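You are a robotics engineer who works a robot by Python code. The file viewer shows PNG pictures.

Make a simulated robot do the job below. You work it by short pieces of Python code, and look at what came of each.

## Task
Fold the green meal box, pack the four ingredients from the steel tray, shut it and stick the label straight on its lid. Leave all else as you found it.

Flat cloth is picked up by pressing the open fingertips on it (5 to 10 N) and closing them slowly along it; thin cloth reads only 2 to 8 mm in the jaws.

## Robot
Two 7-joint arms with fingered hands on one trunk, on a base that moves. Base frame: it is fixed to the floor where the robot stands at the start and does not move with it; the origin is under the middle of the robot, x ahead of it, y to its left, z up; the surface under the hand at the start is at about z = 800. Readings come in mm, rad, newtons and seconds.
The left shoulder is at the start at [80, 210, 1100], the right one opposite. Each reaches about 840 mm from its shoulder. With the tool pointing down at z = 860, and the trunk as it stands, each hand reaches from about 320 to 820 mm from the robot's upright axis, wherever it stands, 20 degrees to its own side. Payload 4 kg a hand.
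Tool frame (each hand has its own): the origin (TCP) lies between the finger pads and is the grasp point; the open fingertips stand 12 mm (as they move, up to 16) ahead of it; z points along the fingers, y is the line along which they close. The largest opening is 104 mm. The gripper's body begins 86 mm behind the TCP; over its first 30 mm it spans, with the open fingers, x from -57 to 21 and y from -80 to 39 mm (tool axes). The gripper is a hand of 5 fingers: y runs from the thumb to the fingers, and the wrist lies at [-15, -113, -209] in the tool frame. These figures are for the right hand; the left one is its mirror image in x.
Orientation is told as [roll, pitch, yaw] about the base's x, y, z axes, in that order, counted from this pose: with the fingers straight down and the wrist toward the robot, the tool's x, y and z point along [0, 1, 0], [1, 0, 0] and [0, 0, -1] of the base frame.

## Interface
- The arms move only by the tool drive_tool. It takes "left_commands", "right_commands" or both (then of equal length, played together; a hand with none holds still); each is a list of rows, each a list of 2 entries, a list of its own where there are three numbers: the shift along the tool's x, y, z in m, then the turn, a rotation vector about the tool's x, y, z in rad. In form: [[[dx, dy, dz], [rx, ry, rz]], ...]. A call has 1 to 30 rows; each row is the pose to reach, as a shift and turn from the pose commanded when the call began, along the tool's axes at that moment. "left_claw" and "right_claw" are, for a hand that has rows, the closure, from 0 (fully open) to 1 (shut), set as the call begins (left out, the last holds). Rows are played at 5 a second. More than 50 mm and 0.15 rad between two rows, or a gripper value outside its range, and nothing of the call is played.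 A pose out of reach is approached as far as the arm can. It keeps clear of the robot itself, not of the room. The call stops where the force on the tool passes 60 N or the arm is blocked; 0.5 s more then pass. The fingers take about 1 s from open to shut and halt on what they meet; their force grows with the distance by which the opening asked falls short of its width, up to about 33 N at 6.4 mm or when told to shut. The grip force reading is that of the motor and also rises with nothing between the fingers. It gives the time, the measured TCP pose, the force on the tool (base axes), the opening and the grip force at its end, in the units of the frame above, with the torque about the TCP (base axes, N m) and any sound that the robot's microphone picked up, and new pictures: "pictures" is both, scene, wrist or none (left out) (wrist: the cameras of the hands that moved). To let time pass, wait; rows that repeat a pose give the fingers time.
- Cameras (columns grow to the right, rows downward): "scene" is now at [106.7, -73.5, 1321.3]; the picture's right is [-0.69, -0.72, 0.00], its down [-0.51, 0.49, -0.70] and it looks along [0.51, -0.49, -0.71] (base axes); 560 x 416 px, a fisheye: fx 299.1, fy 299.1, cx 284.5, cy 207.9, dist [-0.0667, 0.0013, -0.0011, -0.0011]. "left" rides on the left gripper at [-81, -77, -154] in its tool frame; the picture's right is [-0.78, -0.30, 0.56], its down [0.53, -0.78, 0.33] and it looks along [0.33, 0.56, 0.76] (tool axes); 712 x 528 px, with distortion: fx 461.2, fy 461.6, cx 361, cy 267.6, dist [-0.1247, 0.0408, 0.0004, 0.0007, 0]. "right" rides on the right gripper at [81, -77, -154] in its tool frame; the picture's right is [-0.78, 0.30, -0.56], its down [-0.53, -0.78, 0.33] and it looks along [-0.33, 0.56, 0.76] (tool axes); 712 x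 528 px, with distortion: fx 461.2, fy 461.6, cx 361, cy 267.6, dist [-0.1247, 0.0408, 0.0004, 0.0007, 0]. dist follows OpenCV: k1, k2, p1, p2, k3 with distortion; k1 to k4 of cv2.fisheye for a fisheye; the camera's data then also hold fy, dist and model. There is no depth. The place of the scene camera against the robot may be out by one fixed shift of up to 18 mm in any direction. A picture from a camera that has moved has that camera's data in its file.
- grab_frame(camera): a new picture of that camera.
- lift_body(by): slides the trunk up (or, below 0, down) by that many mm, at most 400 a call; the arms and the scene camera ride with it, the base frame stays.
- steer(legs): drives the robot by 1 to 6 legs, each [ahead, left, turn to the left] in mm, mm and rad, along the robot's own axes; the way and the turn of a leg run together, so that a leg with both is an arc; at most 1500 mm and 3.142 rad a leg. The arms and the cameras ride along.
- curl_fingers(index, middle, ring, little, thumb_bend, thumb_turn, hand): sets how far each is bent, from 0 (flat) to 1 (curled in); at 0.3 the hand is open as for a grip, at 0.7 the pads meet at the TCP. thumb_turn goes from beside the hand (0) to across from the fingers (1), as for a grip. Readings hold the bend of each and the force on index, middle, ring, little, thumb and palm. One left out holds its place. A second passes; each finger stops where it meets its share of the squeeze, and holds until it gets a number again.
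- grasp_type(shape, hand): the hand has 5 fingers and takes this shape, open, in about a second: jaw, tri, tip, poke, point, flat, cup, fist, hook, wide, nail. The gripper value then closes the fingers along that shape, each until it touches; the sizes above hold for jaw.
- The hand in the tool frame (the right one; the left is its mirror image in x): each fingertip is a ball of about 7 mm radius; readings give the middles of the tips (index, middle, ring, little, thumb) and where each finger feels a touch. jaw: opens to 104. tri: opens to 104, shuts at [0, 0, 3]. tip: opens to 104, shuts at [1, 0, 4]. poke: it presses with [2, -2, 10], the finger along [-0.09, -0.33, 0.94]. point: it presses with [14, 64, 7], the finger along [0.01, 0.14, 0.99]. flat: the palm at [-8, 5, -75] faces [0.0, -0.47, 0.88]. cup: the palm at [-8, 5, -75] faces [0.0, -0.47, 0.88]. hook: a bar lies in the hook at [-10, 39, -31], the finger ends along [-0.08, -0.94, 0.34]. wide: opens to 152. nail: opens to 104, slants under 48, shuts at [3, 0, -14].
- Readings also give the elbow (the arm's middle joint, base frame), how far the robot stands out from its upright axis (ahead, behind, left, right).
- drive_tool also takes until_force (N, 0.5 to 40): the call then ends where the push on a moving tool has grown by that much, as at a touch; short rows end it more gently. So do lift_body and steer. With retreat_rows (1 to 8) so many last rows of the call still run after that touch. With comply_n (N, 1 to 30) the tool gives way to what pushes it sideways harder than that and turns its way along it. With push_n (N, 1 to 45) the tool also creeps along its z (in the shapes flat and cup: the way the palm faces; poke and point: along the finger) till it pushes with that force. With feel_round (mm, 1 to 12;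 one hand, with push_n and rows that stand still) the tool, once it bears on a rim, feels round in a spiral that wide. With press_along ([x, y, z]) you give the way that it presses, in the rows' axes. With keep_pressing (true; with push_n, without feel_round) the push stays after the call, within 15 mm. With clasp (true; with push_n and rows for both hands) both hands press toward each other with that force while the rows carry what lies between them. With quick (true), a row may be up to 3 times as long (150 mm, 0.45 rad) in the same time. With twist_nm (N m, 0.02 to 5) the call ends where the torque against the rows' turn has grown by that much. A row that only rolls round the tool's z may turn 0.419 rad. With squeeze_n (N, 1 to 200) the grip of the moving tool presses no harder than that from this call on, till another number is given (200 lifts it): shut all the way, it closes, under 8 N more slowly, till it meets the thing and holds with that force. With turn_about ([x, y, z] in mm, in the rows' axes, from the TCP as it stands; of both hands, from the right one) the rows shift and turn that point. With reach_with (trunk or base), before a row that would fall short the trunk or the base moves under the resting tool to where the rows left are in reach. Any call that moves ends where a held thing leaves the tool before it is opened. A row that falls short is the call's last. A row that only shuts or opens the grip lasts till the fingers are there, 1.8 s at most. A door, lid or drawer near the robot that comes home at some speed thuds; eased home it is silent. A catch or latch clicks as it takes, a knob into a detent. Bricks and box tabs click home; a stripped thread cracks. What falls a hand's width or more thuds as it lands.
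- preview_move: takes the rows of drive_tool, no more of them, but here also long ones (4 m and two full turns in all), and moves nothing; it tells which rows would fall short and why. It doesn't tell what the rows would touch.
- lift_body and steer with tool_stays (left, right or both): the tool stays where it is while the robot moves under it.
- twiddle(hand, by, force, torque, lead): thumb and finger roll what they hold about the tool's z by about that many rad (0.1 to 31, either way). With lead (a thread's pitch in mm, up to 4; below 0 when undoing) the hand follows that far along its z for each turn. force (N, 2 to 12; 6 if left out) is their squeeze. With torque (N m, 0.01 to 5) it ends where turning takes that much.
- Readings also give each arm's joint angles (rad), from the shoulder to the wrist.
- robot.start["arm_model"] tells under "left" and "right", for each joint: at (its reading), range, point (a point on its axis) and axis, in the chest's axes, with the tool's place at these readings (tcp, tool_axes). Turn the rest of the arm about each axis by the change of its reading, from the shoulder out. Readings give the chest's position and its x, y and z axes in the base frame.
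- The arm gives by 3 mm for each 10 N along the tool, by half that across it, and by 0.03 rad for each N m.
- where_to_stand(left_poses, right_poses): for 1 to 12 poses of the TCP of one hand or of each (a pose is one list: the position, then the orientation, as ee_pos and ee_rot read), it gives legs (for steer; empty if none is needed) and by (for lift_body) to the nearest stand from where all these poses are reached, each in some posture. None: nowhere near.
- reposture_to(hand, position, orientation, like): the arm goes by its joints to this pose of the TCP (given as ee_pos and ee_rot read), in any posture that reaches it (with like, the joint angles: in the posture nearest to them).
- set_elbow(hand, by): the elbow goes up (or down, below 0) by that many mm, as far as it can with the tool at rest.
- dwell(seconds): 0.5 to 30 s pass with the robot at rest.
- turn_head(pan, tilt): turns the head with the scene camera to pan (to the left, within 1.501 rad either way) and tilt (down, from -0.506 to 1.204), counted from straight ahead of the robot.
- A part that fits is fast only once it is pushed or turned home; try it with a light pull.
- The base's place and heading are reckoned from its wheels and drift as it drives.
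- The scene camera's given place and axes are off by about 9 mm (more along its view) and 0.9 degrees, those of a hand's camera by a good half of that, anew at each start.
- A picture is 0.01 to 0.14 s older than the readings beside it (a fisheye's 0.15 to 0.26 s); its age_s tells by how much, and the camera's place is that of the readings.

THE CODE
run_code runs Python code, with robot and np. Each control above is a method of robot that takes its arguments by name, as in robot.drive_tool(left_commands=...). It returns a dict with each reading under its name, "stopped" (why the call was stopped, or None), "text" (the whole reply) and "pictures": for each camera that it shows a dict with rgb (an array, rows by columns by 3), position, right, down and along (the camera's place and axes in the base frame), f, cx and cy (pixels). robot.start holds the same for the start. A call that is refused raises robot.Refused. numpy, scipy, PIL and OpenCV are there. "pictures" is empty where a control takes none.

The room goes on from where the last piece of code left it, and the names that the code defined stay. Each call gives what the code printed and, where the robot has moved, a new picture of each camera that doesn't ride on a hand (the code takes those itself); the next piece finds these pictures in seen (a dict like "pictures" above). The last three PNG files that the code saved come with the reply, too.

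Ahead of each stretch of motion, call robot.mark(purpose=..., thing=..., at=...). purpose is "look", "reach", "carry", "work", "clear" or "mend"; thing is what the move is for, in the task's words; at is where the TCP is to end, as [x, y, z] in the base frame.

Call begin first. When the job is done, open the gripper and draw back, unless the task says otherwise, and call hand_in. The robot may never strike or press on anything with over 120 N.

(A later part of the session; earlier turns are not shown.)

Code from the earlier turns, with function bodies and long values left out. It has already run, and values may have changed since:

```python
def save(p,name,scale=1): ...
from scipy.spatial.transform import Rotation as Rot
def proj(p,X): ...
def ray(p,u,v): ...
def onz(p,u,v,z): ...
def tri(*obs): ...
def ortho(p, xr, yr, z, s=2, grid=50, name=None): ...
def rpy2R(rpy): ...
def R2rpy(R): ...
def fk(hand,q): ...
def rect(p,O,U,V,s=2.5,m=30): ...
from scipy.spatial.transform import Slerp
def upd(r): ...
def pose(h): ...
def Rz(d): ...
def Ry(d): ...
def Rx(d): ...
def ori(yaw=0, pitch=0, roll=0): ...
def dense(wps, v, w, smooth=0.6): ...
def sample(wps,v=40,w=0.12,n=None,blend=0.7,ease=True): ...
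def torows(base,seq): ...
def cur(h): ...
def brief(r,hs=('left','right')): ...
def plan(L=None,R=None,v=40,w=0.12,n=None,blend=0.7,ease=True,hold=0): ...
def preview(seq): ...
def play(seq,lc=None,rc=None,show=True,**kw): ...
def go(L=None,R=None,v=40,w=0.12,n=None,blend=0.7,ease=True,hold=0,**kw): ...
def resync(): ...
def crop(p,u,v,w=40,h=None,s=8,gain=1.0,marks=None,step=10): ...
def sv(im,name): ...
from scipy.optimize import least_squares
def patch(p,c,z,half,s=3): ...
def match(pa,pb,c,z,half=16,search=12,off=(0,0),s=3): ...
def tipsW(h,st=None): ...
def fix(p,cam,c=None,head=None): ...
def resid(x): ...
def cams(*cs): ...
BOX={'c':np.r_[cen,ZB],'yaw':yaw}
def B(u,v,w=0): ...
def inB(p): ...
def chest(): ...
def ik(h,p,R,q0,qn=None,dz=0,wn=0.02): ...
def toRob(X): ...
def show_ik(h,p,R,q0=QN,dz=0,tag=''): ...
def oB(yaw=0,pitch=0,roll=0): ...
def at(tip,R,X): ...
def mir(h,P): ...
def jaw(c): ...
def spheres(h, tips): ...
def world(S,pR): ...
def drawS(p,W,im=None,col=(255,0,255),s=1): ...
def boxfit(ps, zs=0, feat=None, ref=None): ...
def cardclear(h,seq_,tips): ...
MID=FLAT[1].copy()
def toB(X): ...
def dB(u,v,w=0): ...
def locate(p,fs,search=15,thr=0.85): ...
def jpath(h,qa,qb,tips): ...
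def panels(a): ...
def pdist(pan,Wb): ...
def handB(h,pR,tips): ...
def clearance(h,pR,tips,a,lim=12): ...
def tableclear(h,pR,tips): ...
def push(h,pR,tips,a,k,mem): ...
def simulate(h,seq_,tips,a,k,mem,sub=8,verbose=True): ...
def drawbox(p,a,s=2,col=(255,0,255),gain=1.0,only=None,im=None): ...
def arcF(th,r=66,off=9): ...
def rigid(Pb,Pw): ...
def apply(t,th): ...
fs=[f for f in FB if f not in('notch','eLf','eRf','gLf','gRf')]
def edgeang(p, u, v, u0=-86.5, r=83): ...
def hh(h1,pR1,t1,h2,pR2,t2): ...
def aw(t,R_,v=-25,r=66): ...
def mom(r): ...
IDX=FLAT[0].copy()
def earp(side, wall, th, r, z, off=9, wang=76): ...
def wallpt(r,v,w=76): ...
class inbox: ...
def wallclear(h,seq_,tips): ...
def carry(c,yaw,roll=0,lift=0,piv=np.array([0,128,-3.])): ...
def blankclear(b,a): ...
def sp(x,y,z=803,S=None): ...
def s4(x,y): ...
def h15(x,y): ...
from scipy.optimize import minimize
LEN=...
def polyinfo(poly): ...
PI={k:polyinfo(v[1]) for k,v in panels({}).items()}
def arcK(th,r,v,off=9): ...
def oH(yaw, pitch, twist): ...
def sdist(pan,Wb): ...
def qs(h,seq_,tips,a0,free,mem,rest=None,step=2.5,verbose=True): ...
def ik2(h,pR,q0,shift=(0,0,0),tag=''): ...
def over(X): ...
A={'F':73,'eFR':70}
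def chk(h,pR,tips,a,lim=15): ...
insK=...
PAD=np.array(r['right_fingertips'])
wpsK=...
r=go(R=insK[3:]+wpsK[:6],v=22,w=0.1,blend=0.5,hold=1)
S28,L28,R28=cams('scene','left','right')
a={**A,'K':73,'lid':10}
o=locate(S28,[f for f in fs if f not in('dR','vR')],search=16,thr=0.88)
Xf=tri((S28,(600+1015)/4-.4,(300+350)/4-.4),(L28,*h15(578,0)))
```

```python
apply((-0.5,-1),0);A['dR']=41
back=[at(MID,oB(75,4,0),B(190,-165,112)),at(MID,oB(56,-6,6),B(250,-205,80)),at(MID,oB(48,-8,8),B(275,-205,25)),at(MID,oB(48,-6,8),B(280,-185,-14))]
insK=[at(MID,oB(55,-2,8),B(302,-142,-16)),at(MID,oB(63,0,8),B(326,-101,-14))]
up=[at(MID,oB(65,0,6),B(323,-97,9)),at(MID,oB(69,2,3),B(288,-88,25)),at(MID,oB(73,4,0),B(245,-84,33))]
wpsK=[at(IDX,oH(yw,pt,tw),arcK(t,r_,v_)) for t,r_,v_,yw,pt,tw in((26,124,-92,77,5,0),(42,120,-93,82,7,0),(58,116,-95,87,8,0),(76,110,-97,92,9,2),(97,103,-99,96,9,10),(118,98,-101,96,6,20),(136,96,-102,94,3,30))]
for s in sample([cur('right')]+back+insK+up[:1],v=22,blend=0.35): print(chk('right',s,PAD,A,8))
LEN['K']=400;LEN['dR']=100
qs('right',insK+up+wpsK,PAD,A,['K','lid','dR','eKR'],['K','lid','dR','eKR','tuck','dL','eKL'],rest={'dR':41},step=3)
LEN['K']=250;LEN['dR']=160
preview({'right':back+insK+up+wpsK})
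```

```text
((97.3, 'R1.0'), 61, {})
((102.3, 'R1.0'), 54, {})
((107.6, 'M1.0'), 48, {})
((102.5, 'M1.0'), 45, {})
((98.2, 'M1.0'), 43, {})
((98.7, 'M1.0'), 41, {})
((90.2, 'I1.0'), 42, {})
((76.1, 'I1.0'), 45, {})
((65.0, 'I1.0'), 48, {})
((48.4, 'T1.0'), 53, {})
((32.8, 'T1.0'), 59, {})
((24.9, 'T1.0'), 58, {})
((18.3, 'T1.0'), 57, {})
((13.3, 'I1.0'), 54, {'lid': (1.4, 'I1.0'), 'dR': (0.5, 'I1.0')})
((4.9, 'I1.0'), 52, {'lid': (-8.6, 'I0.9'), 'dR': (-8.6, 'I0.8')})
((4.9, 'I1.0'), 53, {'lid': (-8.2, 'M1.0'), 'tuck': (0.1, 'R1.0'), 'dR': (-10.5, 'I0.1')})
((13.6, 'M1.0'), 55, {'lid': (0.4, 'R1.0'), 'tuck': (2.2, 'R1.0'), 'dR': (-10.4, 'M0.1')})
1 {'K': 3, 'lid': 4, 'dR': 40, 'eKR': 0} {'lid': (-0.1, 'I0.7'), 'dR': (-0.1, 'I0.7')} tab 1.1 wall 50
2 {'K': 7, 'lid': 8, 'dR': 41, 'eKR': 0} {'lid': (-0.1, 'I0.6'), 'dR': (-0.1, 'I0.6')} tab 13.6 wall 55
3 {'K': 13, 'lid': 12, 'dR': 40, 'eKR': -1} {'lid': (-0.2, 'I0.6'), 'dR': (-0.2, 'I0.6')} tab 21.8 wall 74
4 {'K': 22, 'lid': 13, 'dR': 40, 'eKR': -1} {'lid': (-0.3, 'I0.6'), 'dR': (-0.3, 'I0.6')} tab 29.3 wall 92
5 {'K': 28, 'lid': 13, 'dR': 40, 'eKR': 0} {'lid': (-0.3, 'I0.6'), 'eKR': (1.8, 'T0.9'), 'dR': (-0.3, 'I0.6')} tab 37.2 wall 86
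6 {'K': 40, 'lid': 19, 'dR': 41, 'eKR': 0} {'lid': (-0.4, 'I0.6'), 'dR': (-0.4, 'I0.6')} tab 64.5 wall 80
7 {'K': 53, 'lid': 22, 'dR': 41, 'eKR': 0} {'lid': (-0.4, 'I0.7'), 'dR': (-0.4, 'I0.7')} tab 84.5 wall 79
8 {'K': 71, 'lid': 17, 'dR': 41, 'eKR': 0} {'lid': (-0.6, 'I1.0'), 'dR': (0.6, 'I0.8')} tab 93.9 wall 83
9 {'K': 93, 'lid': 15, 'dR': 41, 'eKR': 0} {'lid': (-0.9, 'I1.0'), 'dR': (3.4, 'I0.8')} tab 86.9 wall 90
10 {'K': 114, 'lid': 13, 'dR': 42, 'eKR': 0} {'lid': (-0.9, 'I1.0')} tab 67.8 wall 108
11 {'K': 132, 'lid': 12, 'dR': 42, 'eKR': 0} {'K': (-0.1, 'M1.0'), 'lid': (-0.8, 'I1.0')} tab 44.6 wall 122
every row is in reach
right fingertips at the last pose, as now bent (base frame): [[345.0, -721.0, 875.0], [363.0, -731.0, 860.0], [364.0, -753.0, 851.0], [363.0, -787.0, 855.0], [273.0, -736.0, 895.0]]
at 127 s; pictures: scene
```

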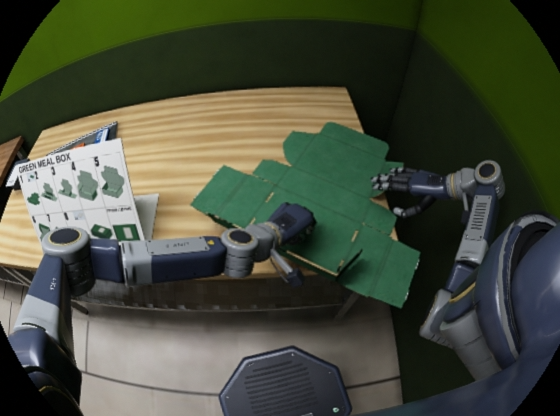

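```python
insK=[at(MID,oB(56,2,9),B(304,-144,-15)),at(MID,oB(64,7,10),B(326,-109,-11))]
up=[at(MID,oB(66,8,8),B(322,-101,10)),at(MID,oB(69,8,4),B(288,-90,26)),at(MID,oB(73,8,0),B(245,-85,35))]
seq1=plan(R=back+insK,v=30,blend=0.35)
for s in seq1['right'][-6:]: print(chk('right',s,PAD,A,8))
print(min(wallclear('right',seq1['right'],PAD)),[chk('right',s,PAD,A,-99)[:2] for s in sample(insK[1:]+up,v=12)])
robot.mark(purpose="mend", thing="lid of the green meal box", at=insK[-1][0].tolist())
r=play(seq1);print(r['left_force'])
```

```text
((53.9, 'T1.0'), 52, {})
((33.6, 'T1.0'), 58, {})
((25.5, 'T1.0'), 51, {})
((20.4, 'T1.0'), 41, {})
((13.2, 'I1.0'), 29, {'lid': (-4.7, 'I1.0'), 'dR': (-4.9, 'I1.0')})
((9.1, 'I1.0'), 24, {'lid': (-7.7, 'I1.0'), 'tuck': (5.9, 'M1.0'), 'dR': (-8.5, 'I0.9')})
24 [((8.3, 'I1.0'), 26), ((12.5, 'I1.0'), 30), ((14.5, 'M1.0'), 37), ((16.3, 'M1.0'), 47), ((21.2, 'M1.0'), 56), ((23.8, 'R1.0'), 64), ((25.6, 'R1.0'), 72), ((28.8, 'R1.0'), 79), ((30.4, 'R1.0'), 83)]
t 130.5 stopped None
  right p [ 444.6 -962.9  763.1] rpy° [10.  -6.9 17.8] F [-0.3, -0.4, 0.0] T [-0.02, 0.01, -0.03] open 60.7 ff [0.5, 0.0, 0.1, 0.0, 0.1, 0.0] elb [137.7, -839.1, 1041.0]
  | left_touch: [-, -, -, -, [-4.2, -14.3, 12.2]]
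  | right_touch: [[14.3, 90.0, -42.9], -, -, -, -]
  | right joints allow a turn about the tool's z of: [2.618, -0.175]
[0.0, 2.4, 20.5]
at 130 s; pictures: scene
```

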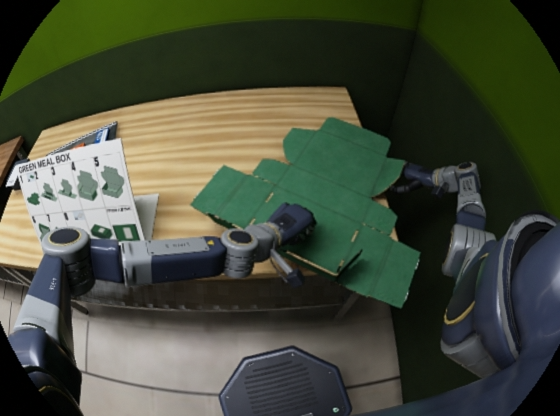

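```python
robot.mark(purpose="work", thing="back wall and lid of the green meal box", at=wpsK[1][0].tolist())
r=go(R=up+wpsK[:2],v=20,w=0.1,blend=0.4,hold=1);print(r['left_force'],toB(tipsW('right')))
S29,L29,R29=cams('scene','left','right')
for p in(S29,L29): locate(p,['sLb','sRb','iLb','gRb','sRf','gLb','iLf'],search=10,thr=0.88)
a={**A,'K':40,'lid':15}
sv(drawbox(L29,a,1.5,gain=1.4),'a.png');sv(drawbox(R29,a,1.5),'b.png');sv(drawbox(S29,a,4)[300:1400,600:1900],'c.png')
```

```text
t 132.7 stopped None
  right p [ 392.5 -893.3  838.1] rpy° [ 0.2 -6.7 35.4] F [0.7, -1.4, -2.6] T [0.01, 0.09, -0.06] open 60.5 ff [2.7, 0.0, 0.0, 0.0, 0.1, 0.0] elb [69.2, -779.8, 985.9]
  | left_touch: [-, -, -, -, [-3.8, -13.7, 11.6]]
  | right_touch: [[17.3, 72.4, -57.7], -, -, -, -]
  | right joints allow a turn about the tool's z of: [4.363, -1.92]
[-0.4, 3.2, 22.0] [[ 184.14  -94.07   69.45]
 [ 208.07  -85.79   67.23]
 [ 227.62  -98.7    67.2 ]
 [ 247.05 -124.51   79.06]
 [ 140.75 -155.57   68.21]]
6 shift [-0.72  1.18] turn -0.14 res 2.4
few [[  46.16 -122.06]] [[  42.89 -119.94]]
at 133 s; pictures: scene, a.png, b.png, c.png
```

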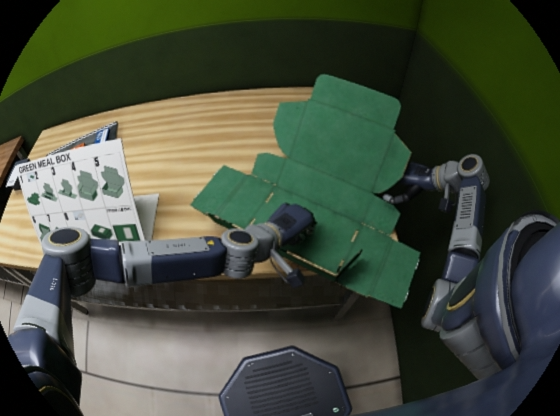

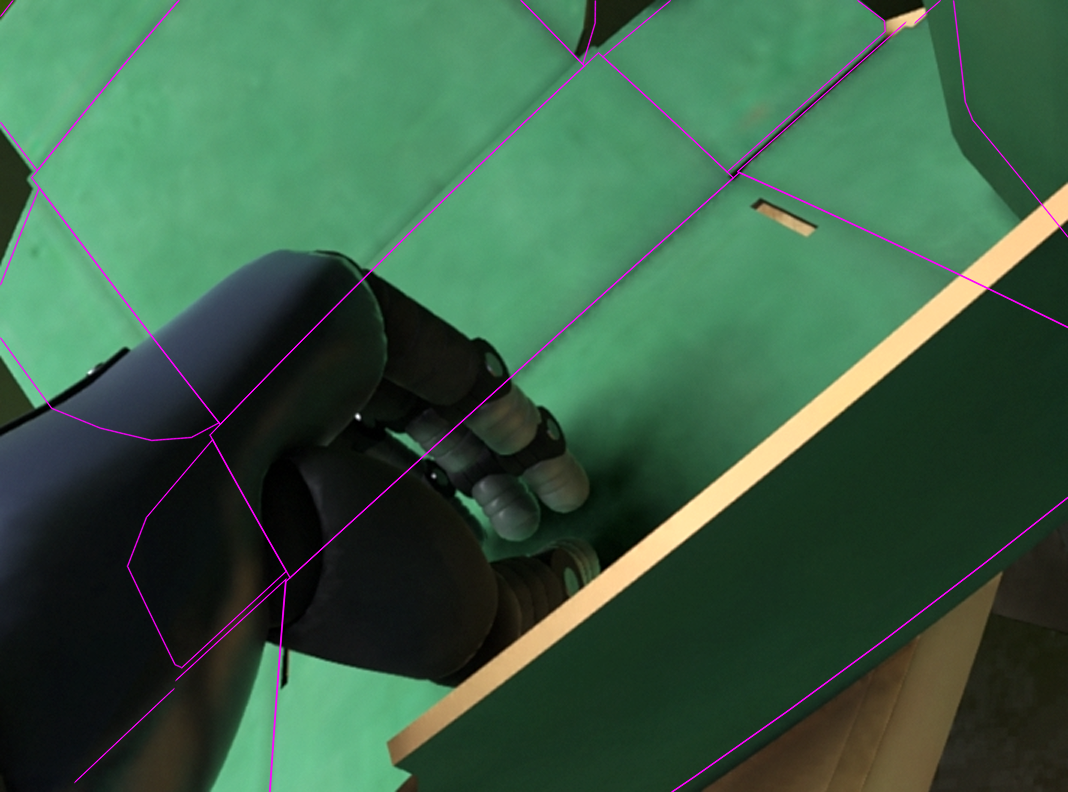

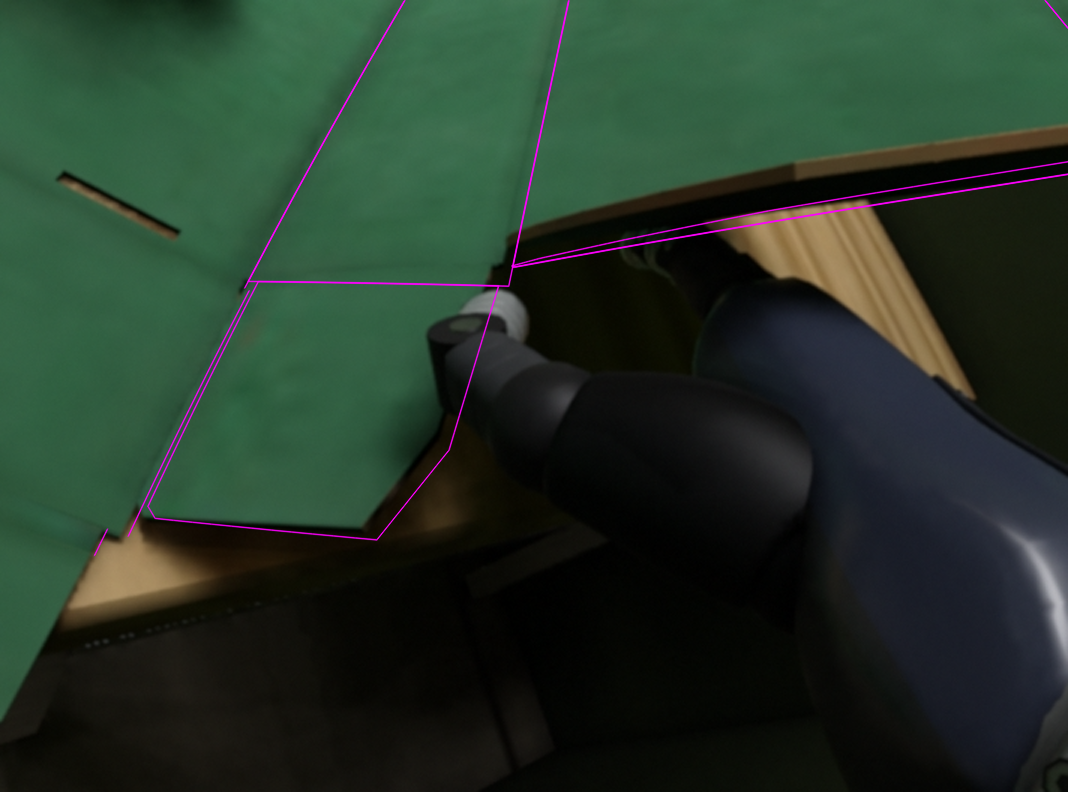

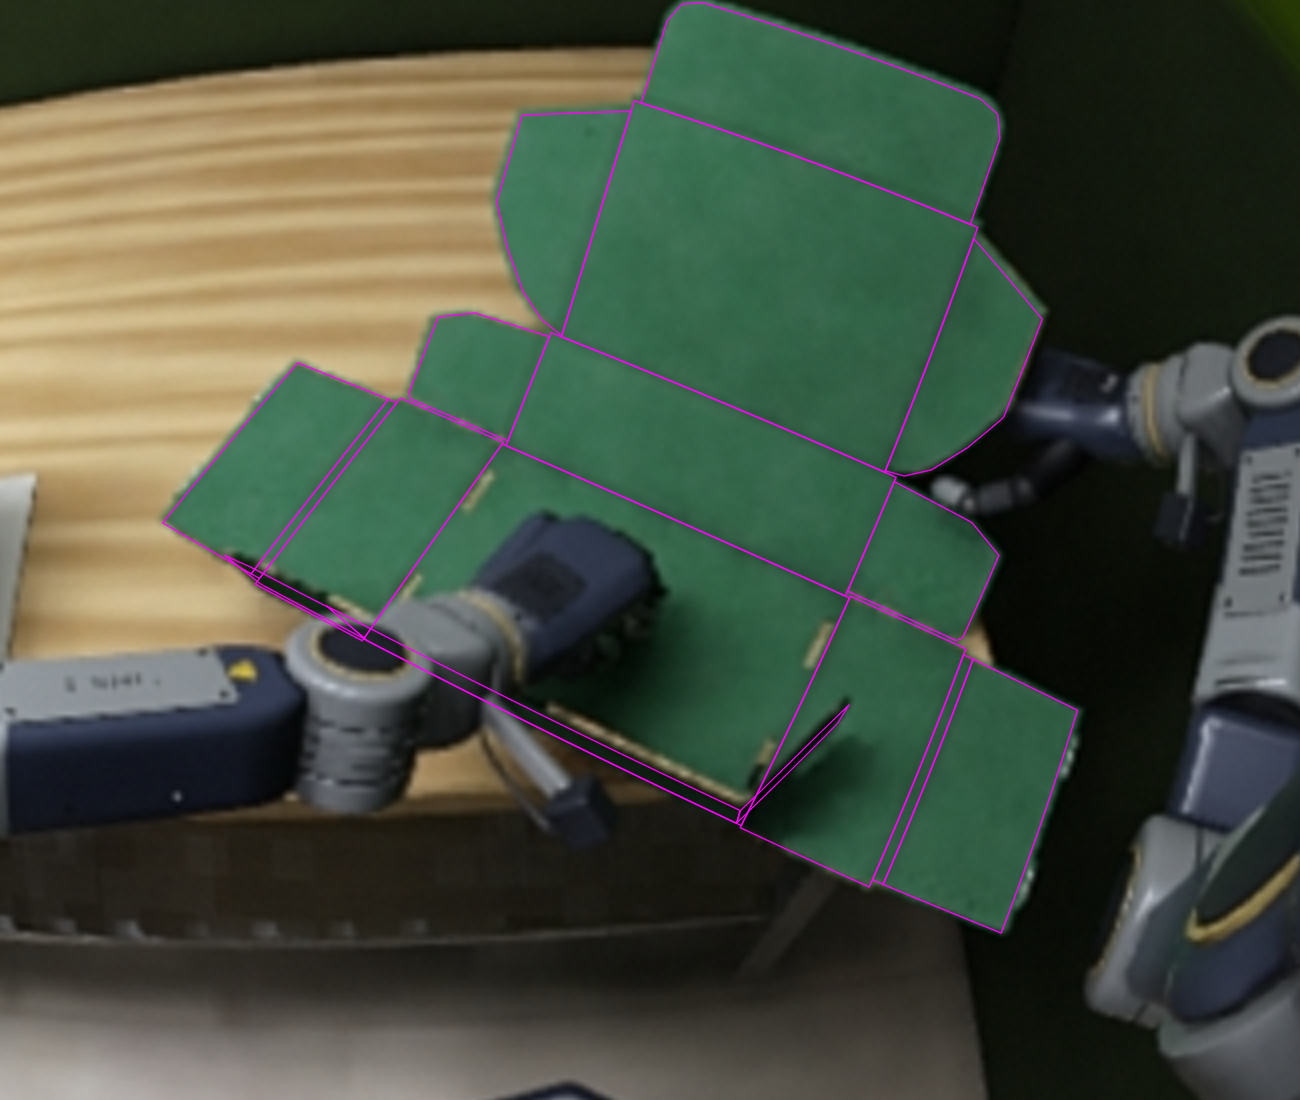

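```python
robot.mark(purpose="work", thing="back wall and lid of the green meal box", at=wpsK[-1][0].tolist())
r=go(R=wpsK[2:6],v=22,w=0.1,blend=0.5);print(r['left_force'])
r=go(R=[wpsK[6]],v=10,until_force=7,hold=1);print(r['left_force'],toB(tipsW('right')))
S30,L30,R30=cams('scene','left','right')
a={**A,'K':132,'lid':8}
sv(drawbox(L30,a,1.5,gain=2),'a.png');sv(drawbox(R30,a,1.5),'b.png');sv(drawbox(S30,a,4)[300:1400,600:1900],'c.png')
```

```text
t 134.8 stopped None
  right p [ 292.3 -799.8  859.6] rpy° [18.7 -4.8 39.9] F [1.0, 0.2, 1.2] T [0.06, -0.03, -0.15] open 63.8 ff [1.9, 0.0, 0.0, 0.0, 0.1, 0.1] elb [41.7, -734.4, 964.0]
  | left_touch: [-, -, -, -, [-3.3, -12.7, 11.3]]
  | right_touch: [[14.3, 97.9, -22.4], -, -, -, -]
  | right joints allow a turn about the tool's z of: [2.269, -2.269]
[-0.8, 2.9, 21.3]
t 137.7 stopped None
  right p [ 264.9 -774.6  849. ] rpy° [26.6  0.2 33.5] F [1.5, -0.4, 1.6] T [0.07, -0.09, -0.11] open 62.7 ff [1.9, 0.0, 0.1, 0.0, 0.0, 0.0] elb [33.3, -710.3, 958.0]
  | left_touch: [-, -, -, -, [-4.0, -2.1, 8.0]]
  | right_touch: [[13.2, 97.4, -22.9], -, -, -, -]
  | right joints allow a turn about the tool's z of: [1.92, -2.269]
[-1.1, 2.7, 22.2] [[  27.67 -100.6    74.81]
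 [  45.44  -95.41   58.54]
 [  62.98 -109.13   50.75]
 [  85.71 -134.21   52.97]
 [ -11.69 -165.12   91.83]]
at 138 s; pictures: scene, a.png, b.png, c.png
```

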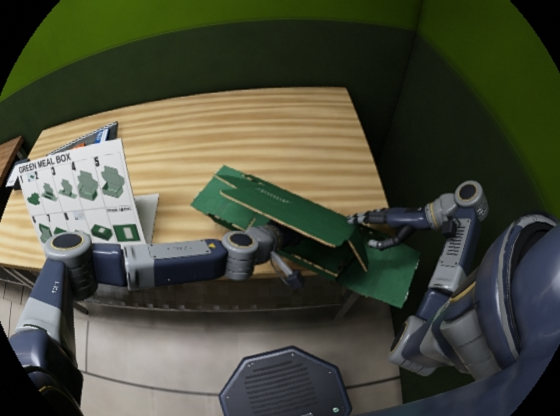

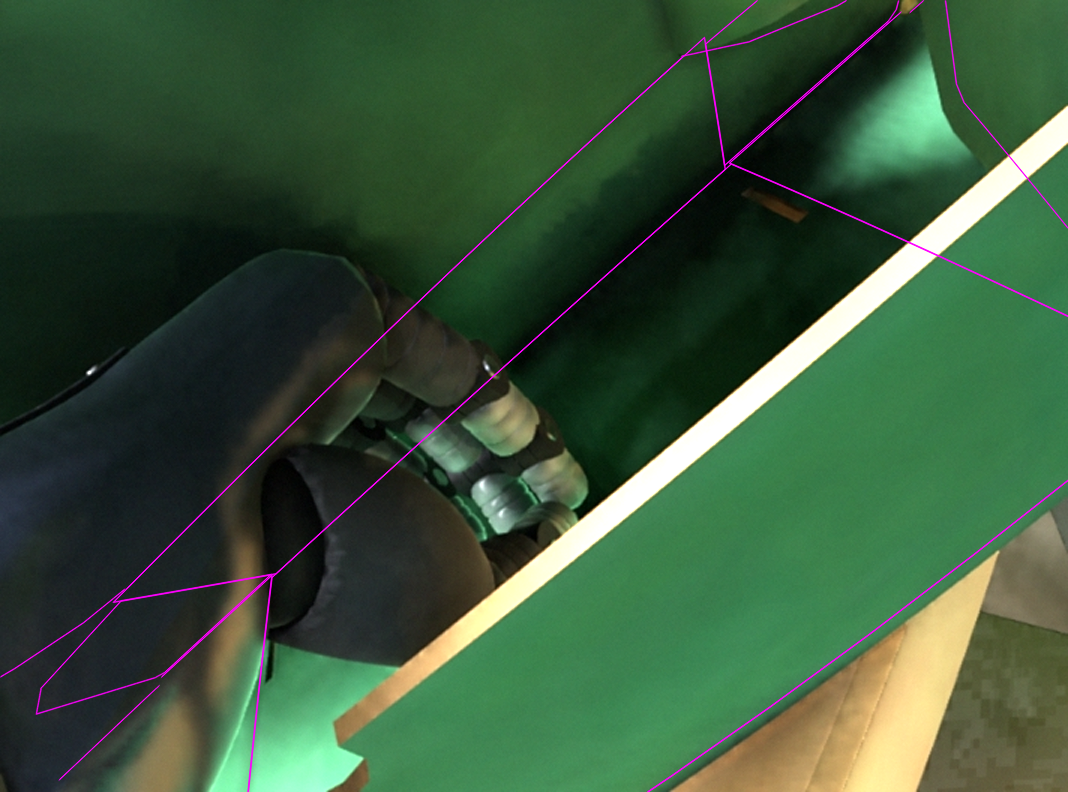

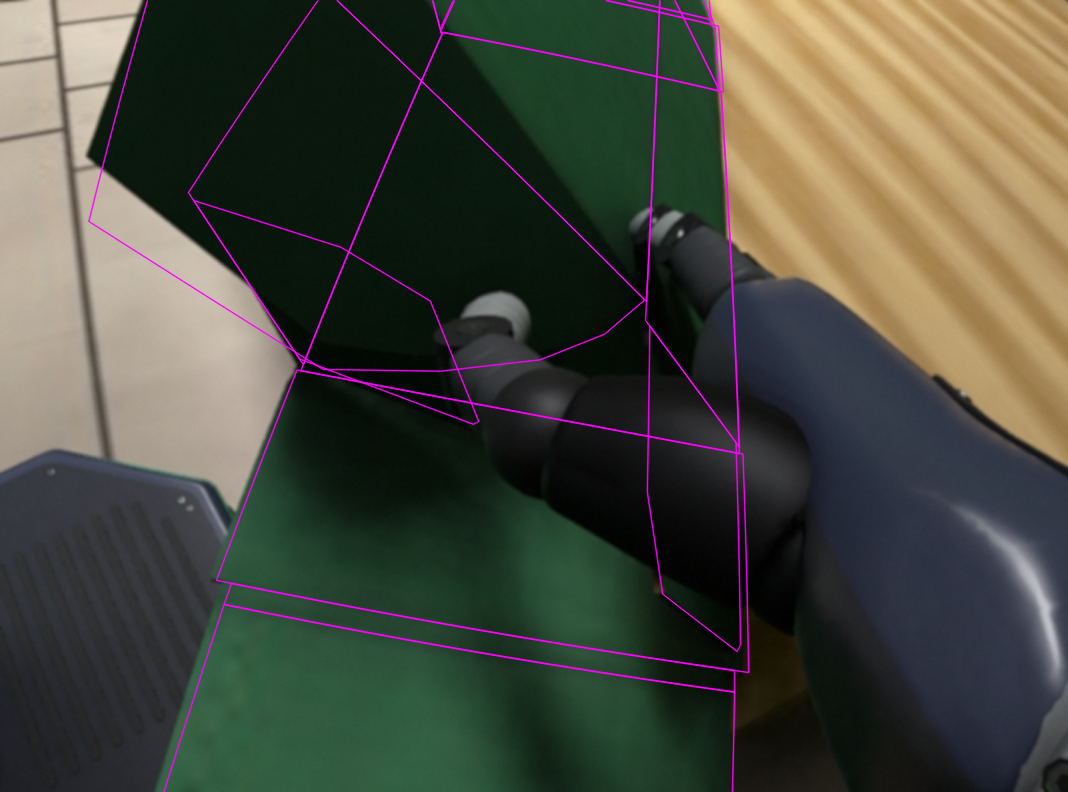

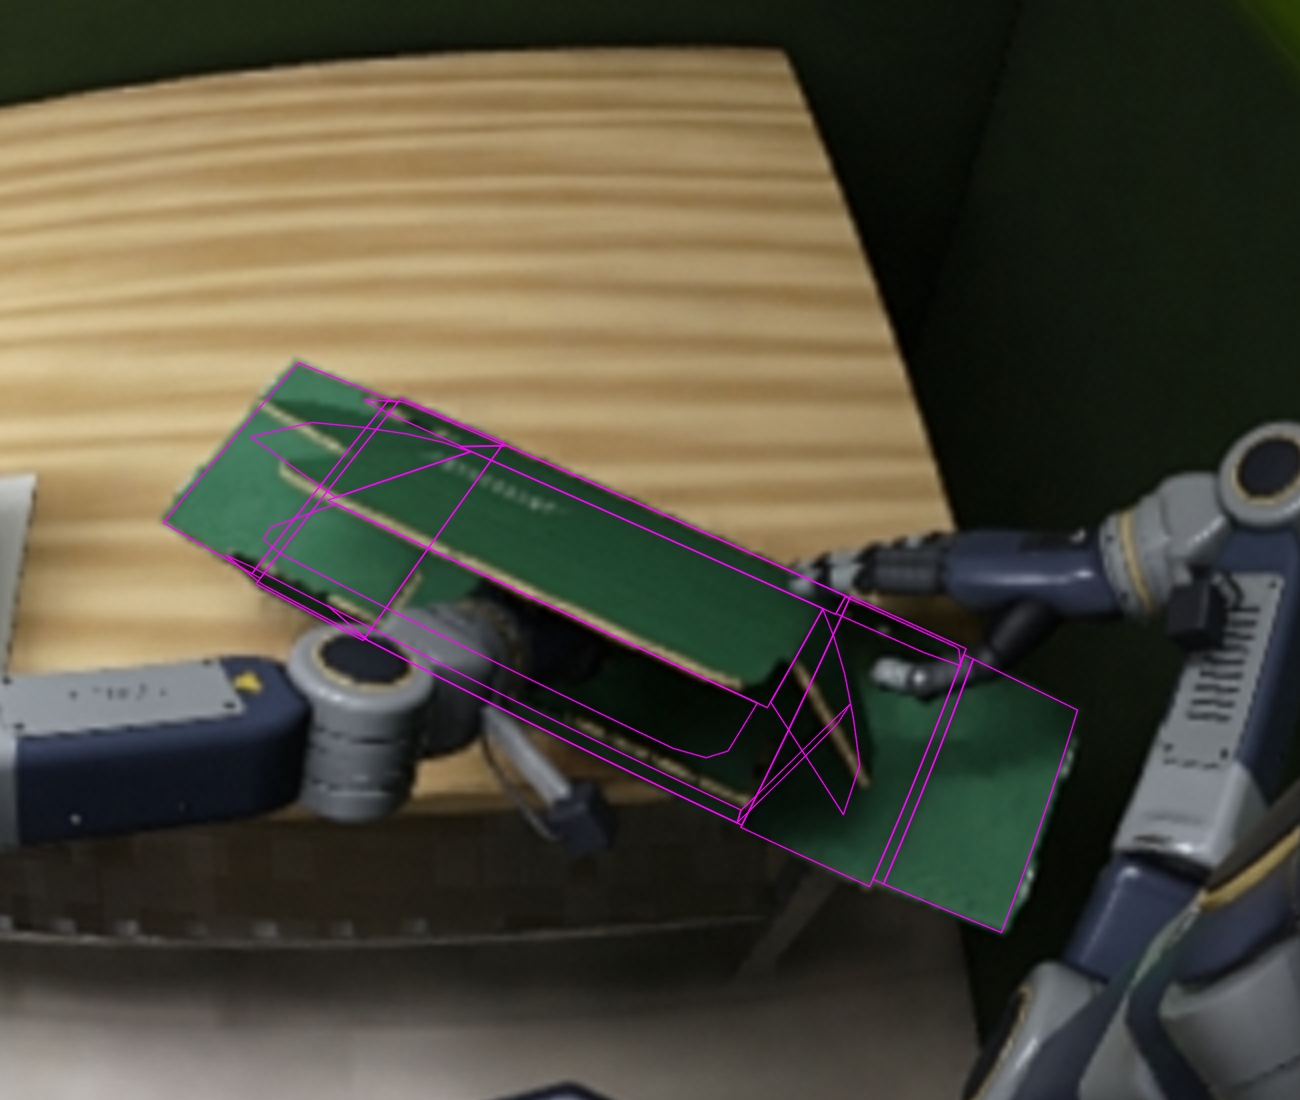

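```python
r=go(R=[at(IDX,oH(94,2,34),arcK(144,94,-102))],v=6,until_force=6);print(r['left_force'],r['left_ee_pos'],toB(tipsW('right')))
R31,=cams('right');sv(drawbox(R31,{**A,'K':140,'lid':-8},1.5,gain=1.6),'b.png')
```

```text
! right off by [ 6.7 -6.6  7.5]
t 139.0 stopped stopped in row 4 (right hand): the force on the tool changed by as much as was asked; the commanded pose now lies on the row's line, as far along as the tool got
  right p [ 262.3 -771.8  848.2] rpy° [29.1  0.5 31.7] F [0.9, -2.6, 4.2] T [0.27, -0.34, -0.27] open 64.1 ff [4.0, 1.1, 0.1, 0.0, 0.0, 0.0] elb [32.8, -707.0, 959.1]
  | left_touch: [-, [10.5, 39.2, -81.8], -, -, [-5.2, -7.2, 11.0]]
  | right_touch: [[13.0, 99.2, -25.0], [-9.0, 105.8, -15.6], -, -, -]
  | right joints allow a turn about the tool's z of: [1.92, -2.269]
  | stopped in row 4 (right hand): the force on the tool changed by as much as was asked; the commanded pose now lies on the row's line, as far along as the tool got
[4.2, -4.5, 24.4] [383.1, -628.7, 815.6] [[  28.97  -98.93   75.47]
 [  45.84  -96.01   56.49]
 [  62.03 -110.84   47.78]
 [  84.05 -136.62   48.92]
 [ -12.92 -164.35   91.67]]
at 139 s; pictures: scene, b.png
```

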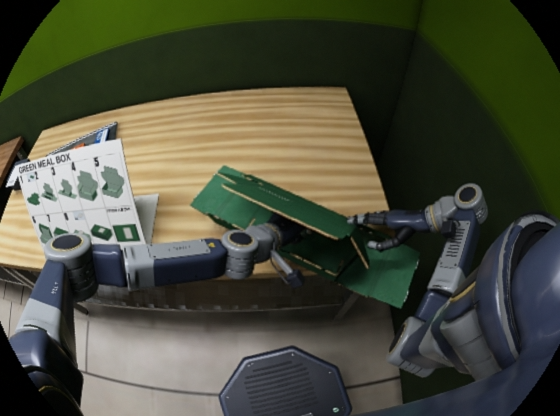

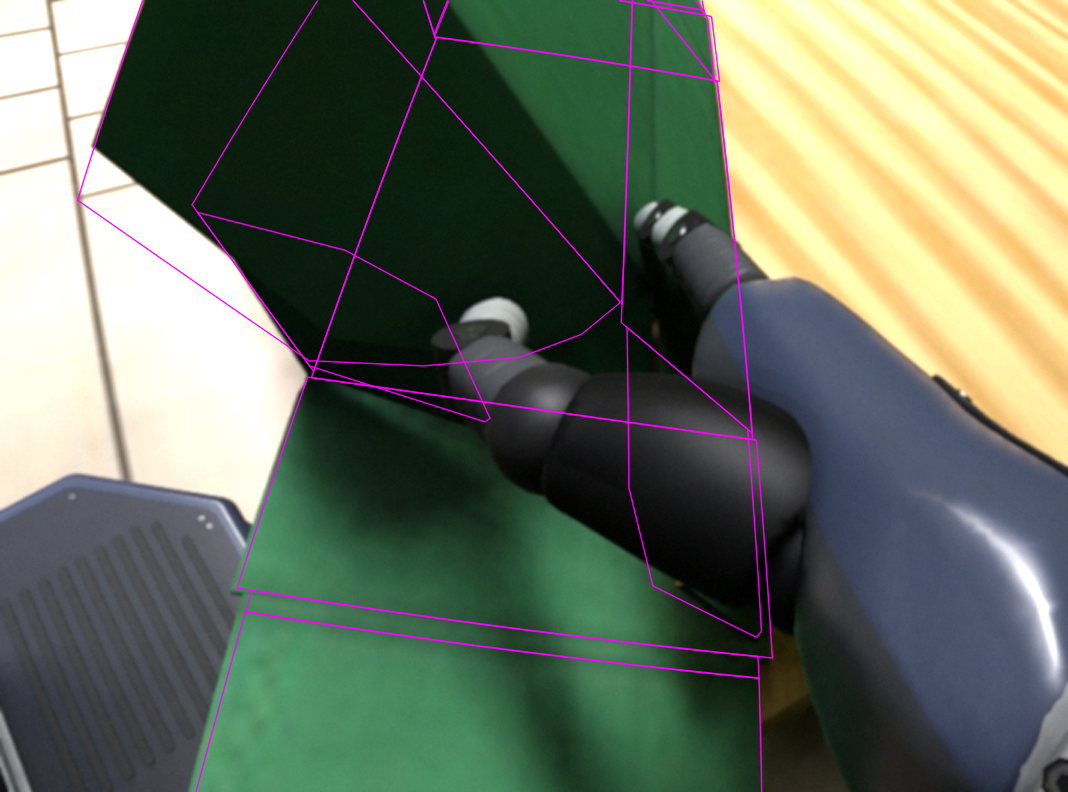

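```python
r=upd(robot.dwell(seconds=3))
resync()
robot.mark(purpose="clear", thing="lid of the green meal box", at=at(IDX,oB(92,6),B(168,-165,45))[0].tolist())
ret=[wpsK[5],wpsK[4],at(IDX,oH(92,8,2),arcK(76,104,-100)),at(IDX,oH(90,7,0),arcK(56,98,-112)),at(IDX,oB(90,5),B(170,-150,48))]
print(wallclear('right',ret,PAD))
r=go(R=ret,v=22,w=0.1,blend=0.5,hold=2);print(r['left_force'])
S32,L32,R32=cams('scene','left','right')
for p in(S32,L32): locate(p,['sLb','sRb','iLb','gRb','sRf','gLb','iLf'],search=10,thr=0.88)
a={**A,'K':60,'lid':3}
sv(drawbox(L32,a,1.5,gain=1.4),'a.png');sv(drawbox(R32,a,1.5),'b.png');sv(drawbox(S32,a,4)[200:1400,600:1900],'c.png')
```

```text
[108, 90, 83, 65, 26]
  ! right off by [-0.7  2.  -4. ]
t 145.4 stopped None
  right p [ 350.3 -931.   814.7] rpy° [ 0.3 -4.4 44.2] F [0.2, 0.2, 0.2] T [0.02, -0.03, -0.02] open 60.6 ff [0.1, 0.0, 0.1, 0.0, 0.0, 0.1] elb [71.4, -804.4, 995.9]
  | left_mean force: [2.97, -4.17, 21.7]
  | left_touch: [-, -, -, -, [-4.1, -10.6, 11.0]]
  | right_mean force: [-0.2, -0.06, 0.0]
  | right joints allow a turn about the tool's z of: [4.538, -1.571]
[3.4, -4.4, 22.8]
6 shift [-1.    0.85] turn -0.14 res 2.2
2 shift [-1.84  3.95] turn -0.42 res 1.1
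at 145 s; pictures: scene, a.png, b.png, c.png
```

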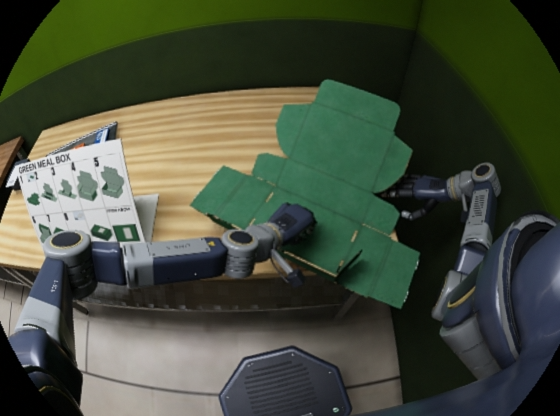

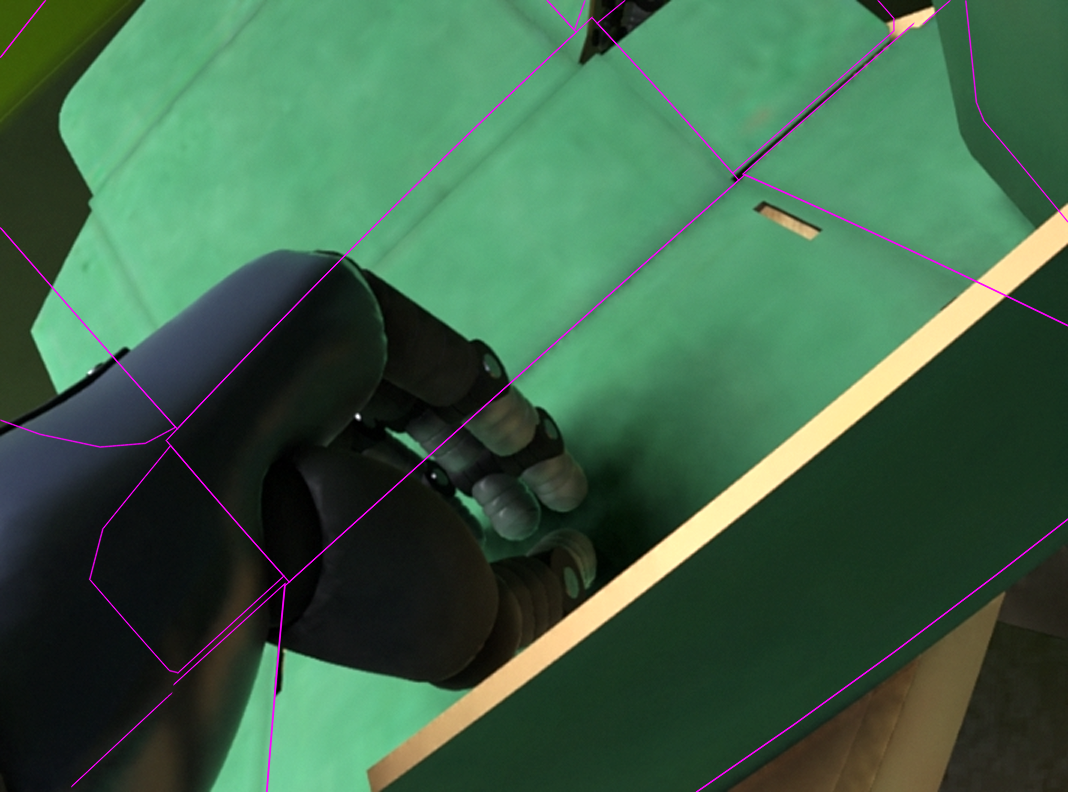

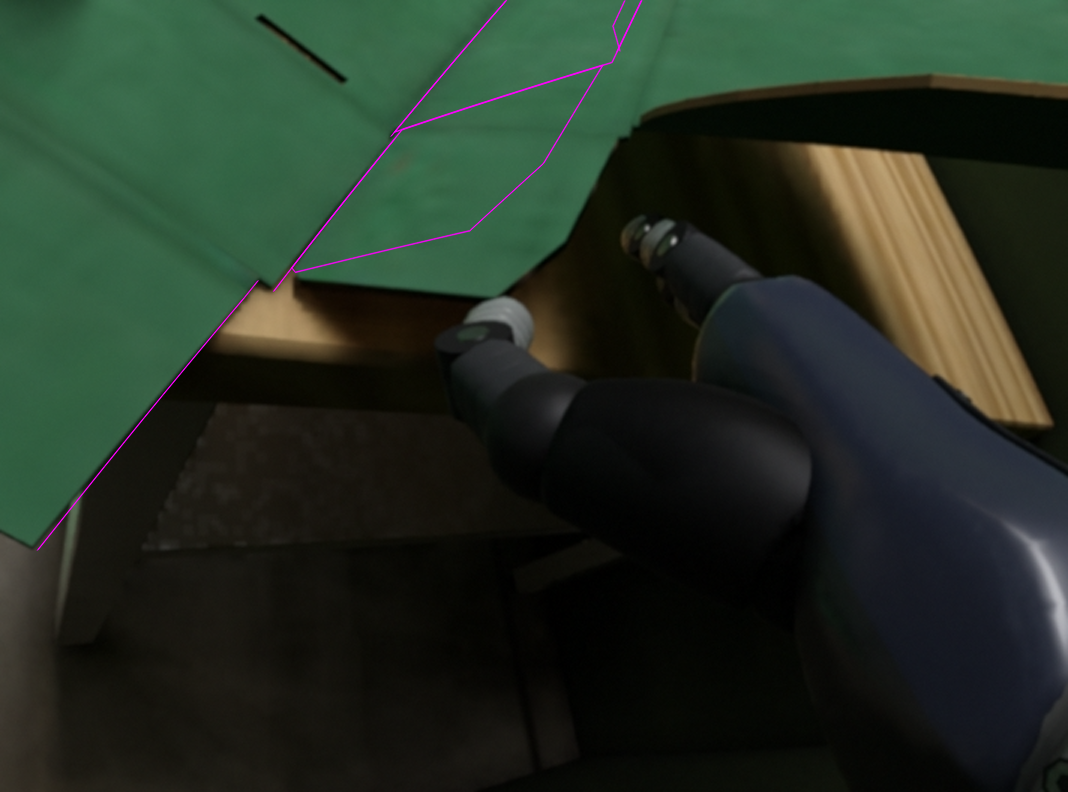

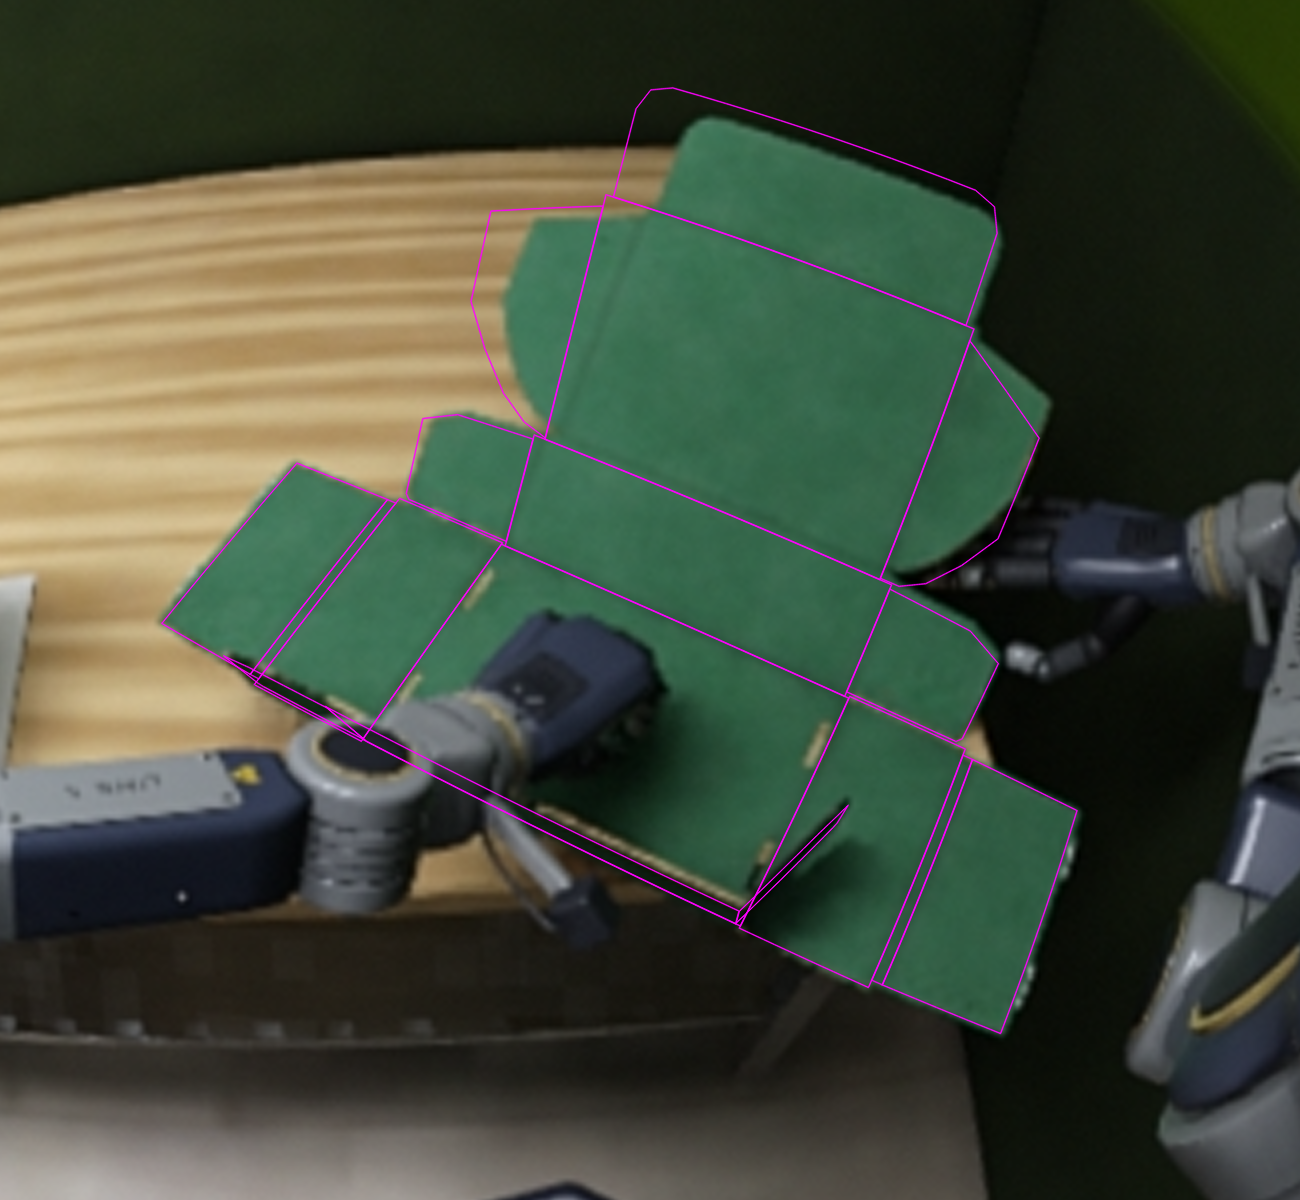

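```python
def vtx(a,k,xy,z=0):
    (R,o),_=panels(a)[k];return o+R@np.r_[xy,z]
def fitang(a0,free,obs,pose_=False):
    # obs: (picture, panel, (x,y) in the panel, u, v)
    old=dict(BOX)
    def f(x):
        a=dict(a0);a.update(zip(free,x));res=[]
        if pose_: BOX['c']=old['c']+[x[-3],x[-2],0];BOX['yaw']=old['yaw']+x[-1]
        for p,k,xy,u,v in obs: res+=list(proj(p,B(*vtx(a,k,xy)))-[u,v])
        return res
    s=least_squares(f,[a0.get(k,0.) for k in free]+([0,0,0] if pose_ else []),loss='soft_l1');f(s.x)
    a=dict(a0);a.update({k:round(float(v),1) for k,v in zip(free,s.x)});print({k:a[k] for k in free},s.x[len(free):],'res',np.round(s.fun,1));return a
s42=lambda x,y:((600+x)/4-.4,(200+y)/4-.4)
A=fitang({**A,'K':42,'lid':3},['K','lid','dR'],[(R32,'eKR',(64.5,-82),*h15(505,296)),(R32,'eKR',(76.5,-57),*h15(567,243)),(S32,'dL',(136,73),*s42(537,218)),(S32,'dR',(136,-73),*s42(1051,403)),(L32,'dL',(136,73),*h15(30,331)),(L32,'lid',(168.5,117),*h15(90,205))])
_qs=qs
import inspect
def qs(h,seq_,tips,a0,free,mem,rest=None,step=2.5,verbose=True,down=4):
    a=dict(a0);rest=rest or {}
    for k in free:a.setdefault(k,0.)
    def E(x,Wb):
        b=dict(a);b.update(zip(free,x));P=panels(b);e=0
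        for k,t in zip(free,x):
            if k in rest: e+=0.5*0.54*LEN[k]*np.radians(t-rest[k])**2
            else: e+=0.96*LEN[k]*np.radians(35)*np.log(np.cosh(t/35))
            e+=0.5*5000*np.radians(max(t-135,0))**2
        for k in mem:
            (R,o),poly=P[k]
            e+=5.6e-6*PI[k][0]*(o+R@np.r_[PI[k][1],0])[2]
            X=o+np.c_[np.array(poly,float),np.zeros(len(poly))]@R.T
            if k[0] in 'ei': e+=2*(np.minimum(X[:,2]+(0 if k[0]=='e' else 1.5),0)**2).sum()
            if len(Wb): e+=2*(np.minimum(sdist(P[k],Wb),0)**2).sum()
        return e
    for i in range(1,len(seq_)):
        sl=Slerp([0,1],Rot.from_matrix([seq_[i-1][1],seq_[i][1]]))
        T0=tips[i-1] if isinstance(tips,list) else tips;T1=tips[i] if isinstance(tips,list) else tips
        W0=handB(h,seq_[i-1],T0)[0];W1=handB(h,seq_[i],T1)[0];sub=int(np.linalg.norm(W0[:75,:3]-W1[:75,:3],axis=1).max()/step)+1
        for t in np.linspace(0,1,sub+1)[1:]:
            pR=(seq_[i-1][0]*(1-t)+seq_[i][0]*t,sl(t).as_matrix());tp=T0*(1-t)+T1*t;Wb,lab=handB(h,pR,tp)
            P=panels(a);near=np.min([sdist(P[k],Wb) for k in mem],0)<10
            x0=np.array([a[k] for k in free]);s=minimize(E,x0,args=(Wb[near],),method='L-BFGS-B',bounds=[(v-(1.8 if k in('K','oL','oR') else down),v+4.5) for k,v in zip(free,x0)],options={'maxiter':12,'eps':1e-4});a.update(zip(free,s.x))
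        if verbose: print(i,{k:round(float(a[k])) for k in free},clearance(h,pR,tp,a,4),'tab',tableclear(h,pR,tp)[0],'wall',wallclear(h,[pR],tp)[0],'card',cardclear(h,[pR],tp)[0])
    return a
wpsE=[at(IDX,oB(88,2),B(165,-160,22)),at(IDX,oB(88,0),B(135,-174,20)),at(IDX,oB(88,-2),B(100,-182,24)),at(IDX,oB(85,-2),B(66,-178,30)),at(IDX,oB(78,-2),B(42,-156,42)),at(MID,oB(72,0),B(56,-122,50)),at(MID,oB(68,0),B(66,-96,55))]
qs('right',[cur('right')]+wpsE,PAD,A,['K','lid','eKR'],['K','lid','dR','eKR','tuck','dL','eKL'],rest={'K':71,'lid':14},step=3);
```

```text
{'K': 42.0, 'lid': -0.1, 'dR': 36.5} [] res [-7.   0.9 -1.6 -0.5 -0.2  0.6 -0.3  0.5  3.  -3.8 -0.2 -5.5]
1 {'K': 44, 'lid': -1, 'eKR': 0} {} tab 14.8 wall 32 card 606.9
2 {'K': 47, 'lid': 0, 'eKR': 1} {'eKR': (-0.0, 'I0.5')} tab 12.4 wall 41 card 602.4
3 {'K': 60, 'lid': 6, 'eKR': 12} {'eKR': (-0.1, 'I0.6')} tab 16.1 wall 59 card 590.1
4 {'K': 90, 'lid': 23, 'eKR': 28} {'eKR': (-0.2, 'I1.0')} tab 22.1 wall 85 card 568.4
5 {'K': 92, 'lid': 23, 'eKR': 62} {'eKR': (-0.3, 'I1.0')} tab 34.1 wall 130 card 537.0
6 {'K': 68, 'lid': 10, 'eKR': 103} {'eKR': (-0.4, 'M1.0')} tab 46.9 wall 172 card 505.1
7 {'K': 48, 'lid': 0, 'eKR': 127} {'eFR': (2.7, 'T0.9'), 'eKR': (-0.3, 'M1.0')} tab 51.9 wall 201 card 487.1
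at 145 s; pictures: none, as the robot has not moved
```

```python
import inspect
C=cams('scene','left','right')
print(type(C), (C.keys() if isinstance(C,dict) else len(C)))
```

```text
<class 'list'> 3
at 145 s; pictures: none, as the robot has not moved
```

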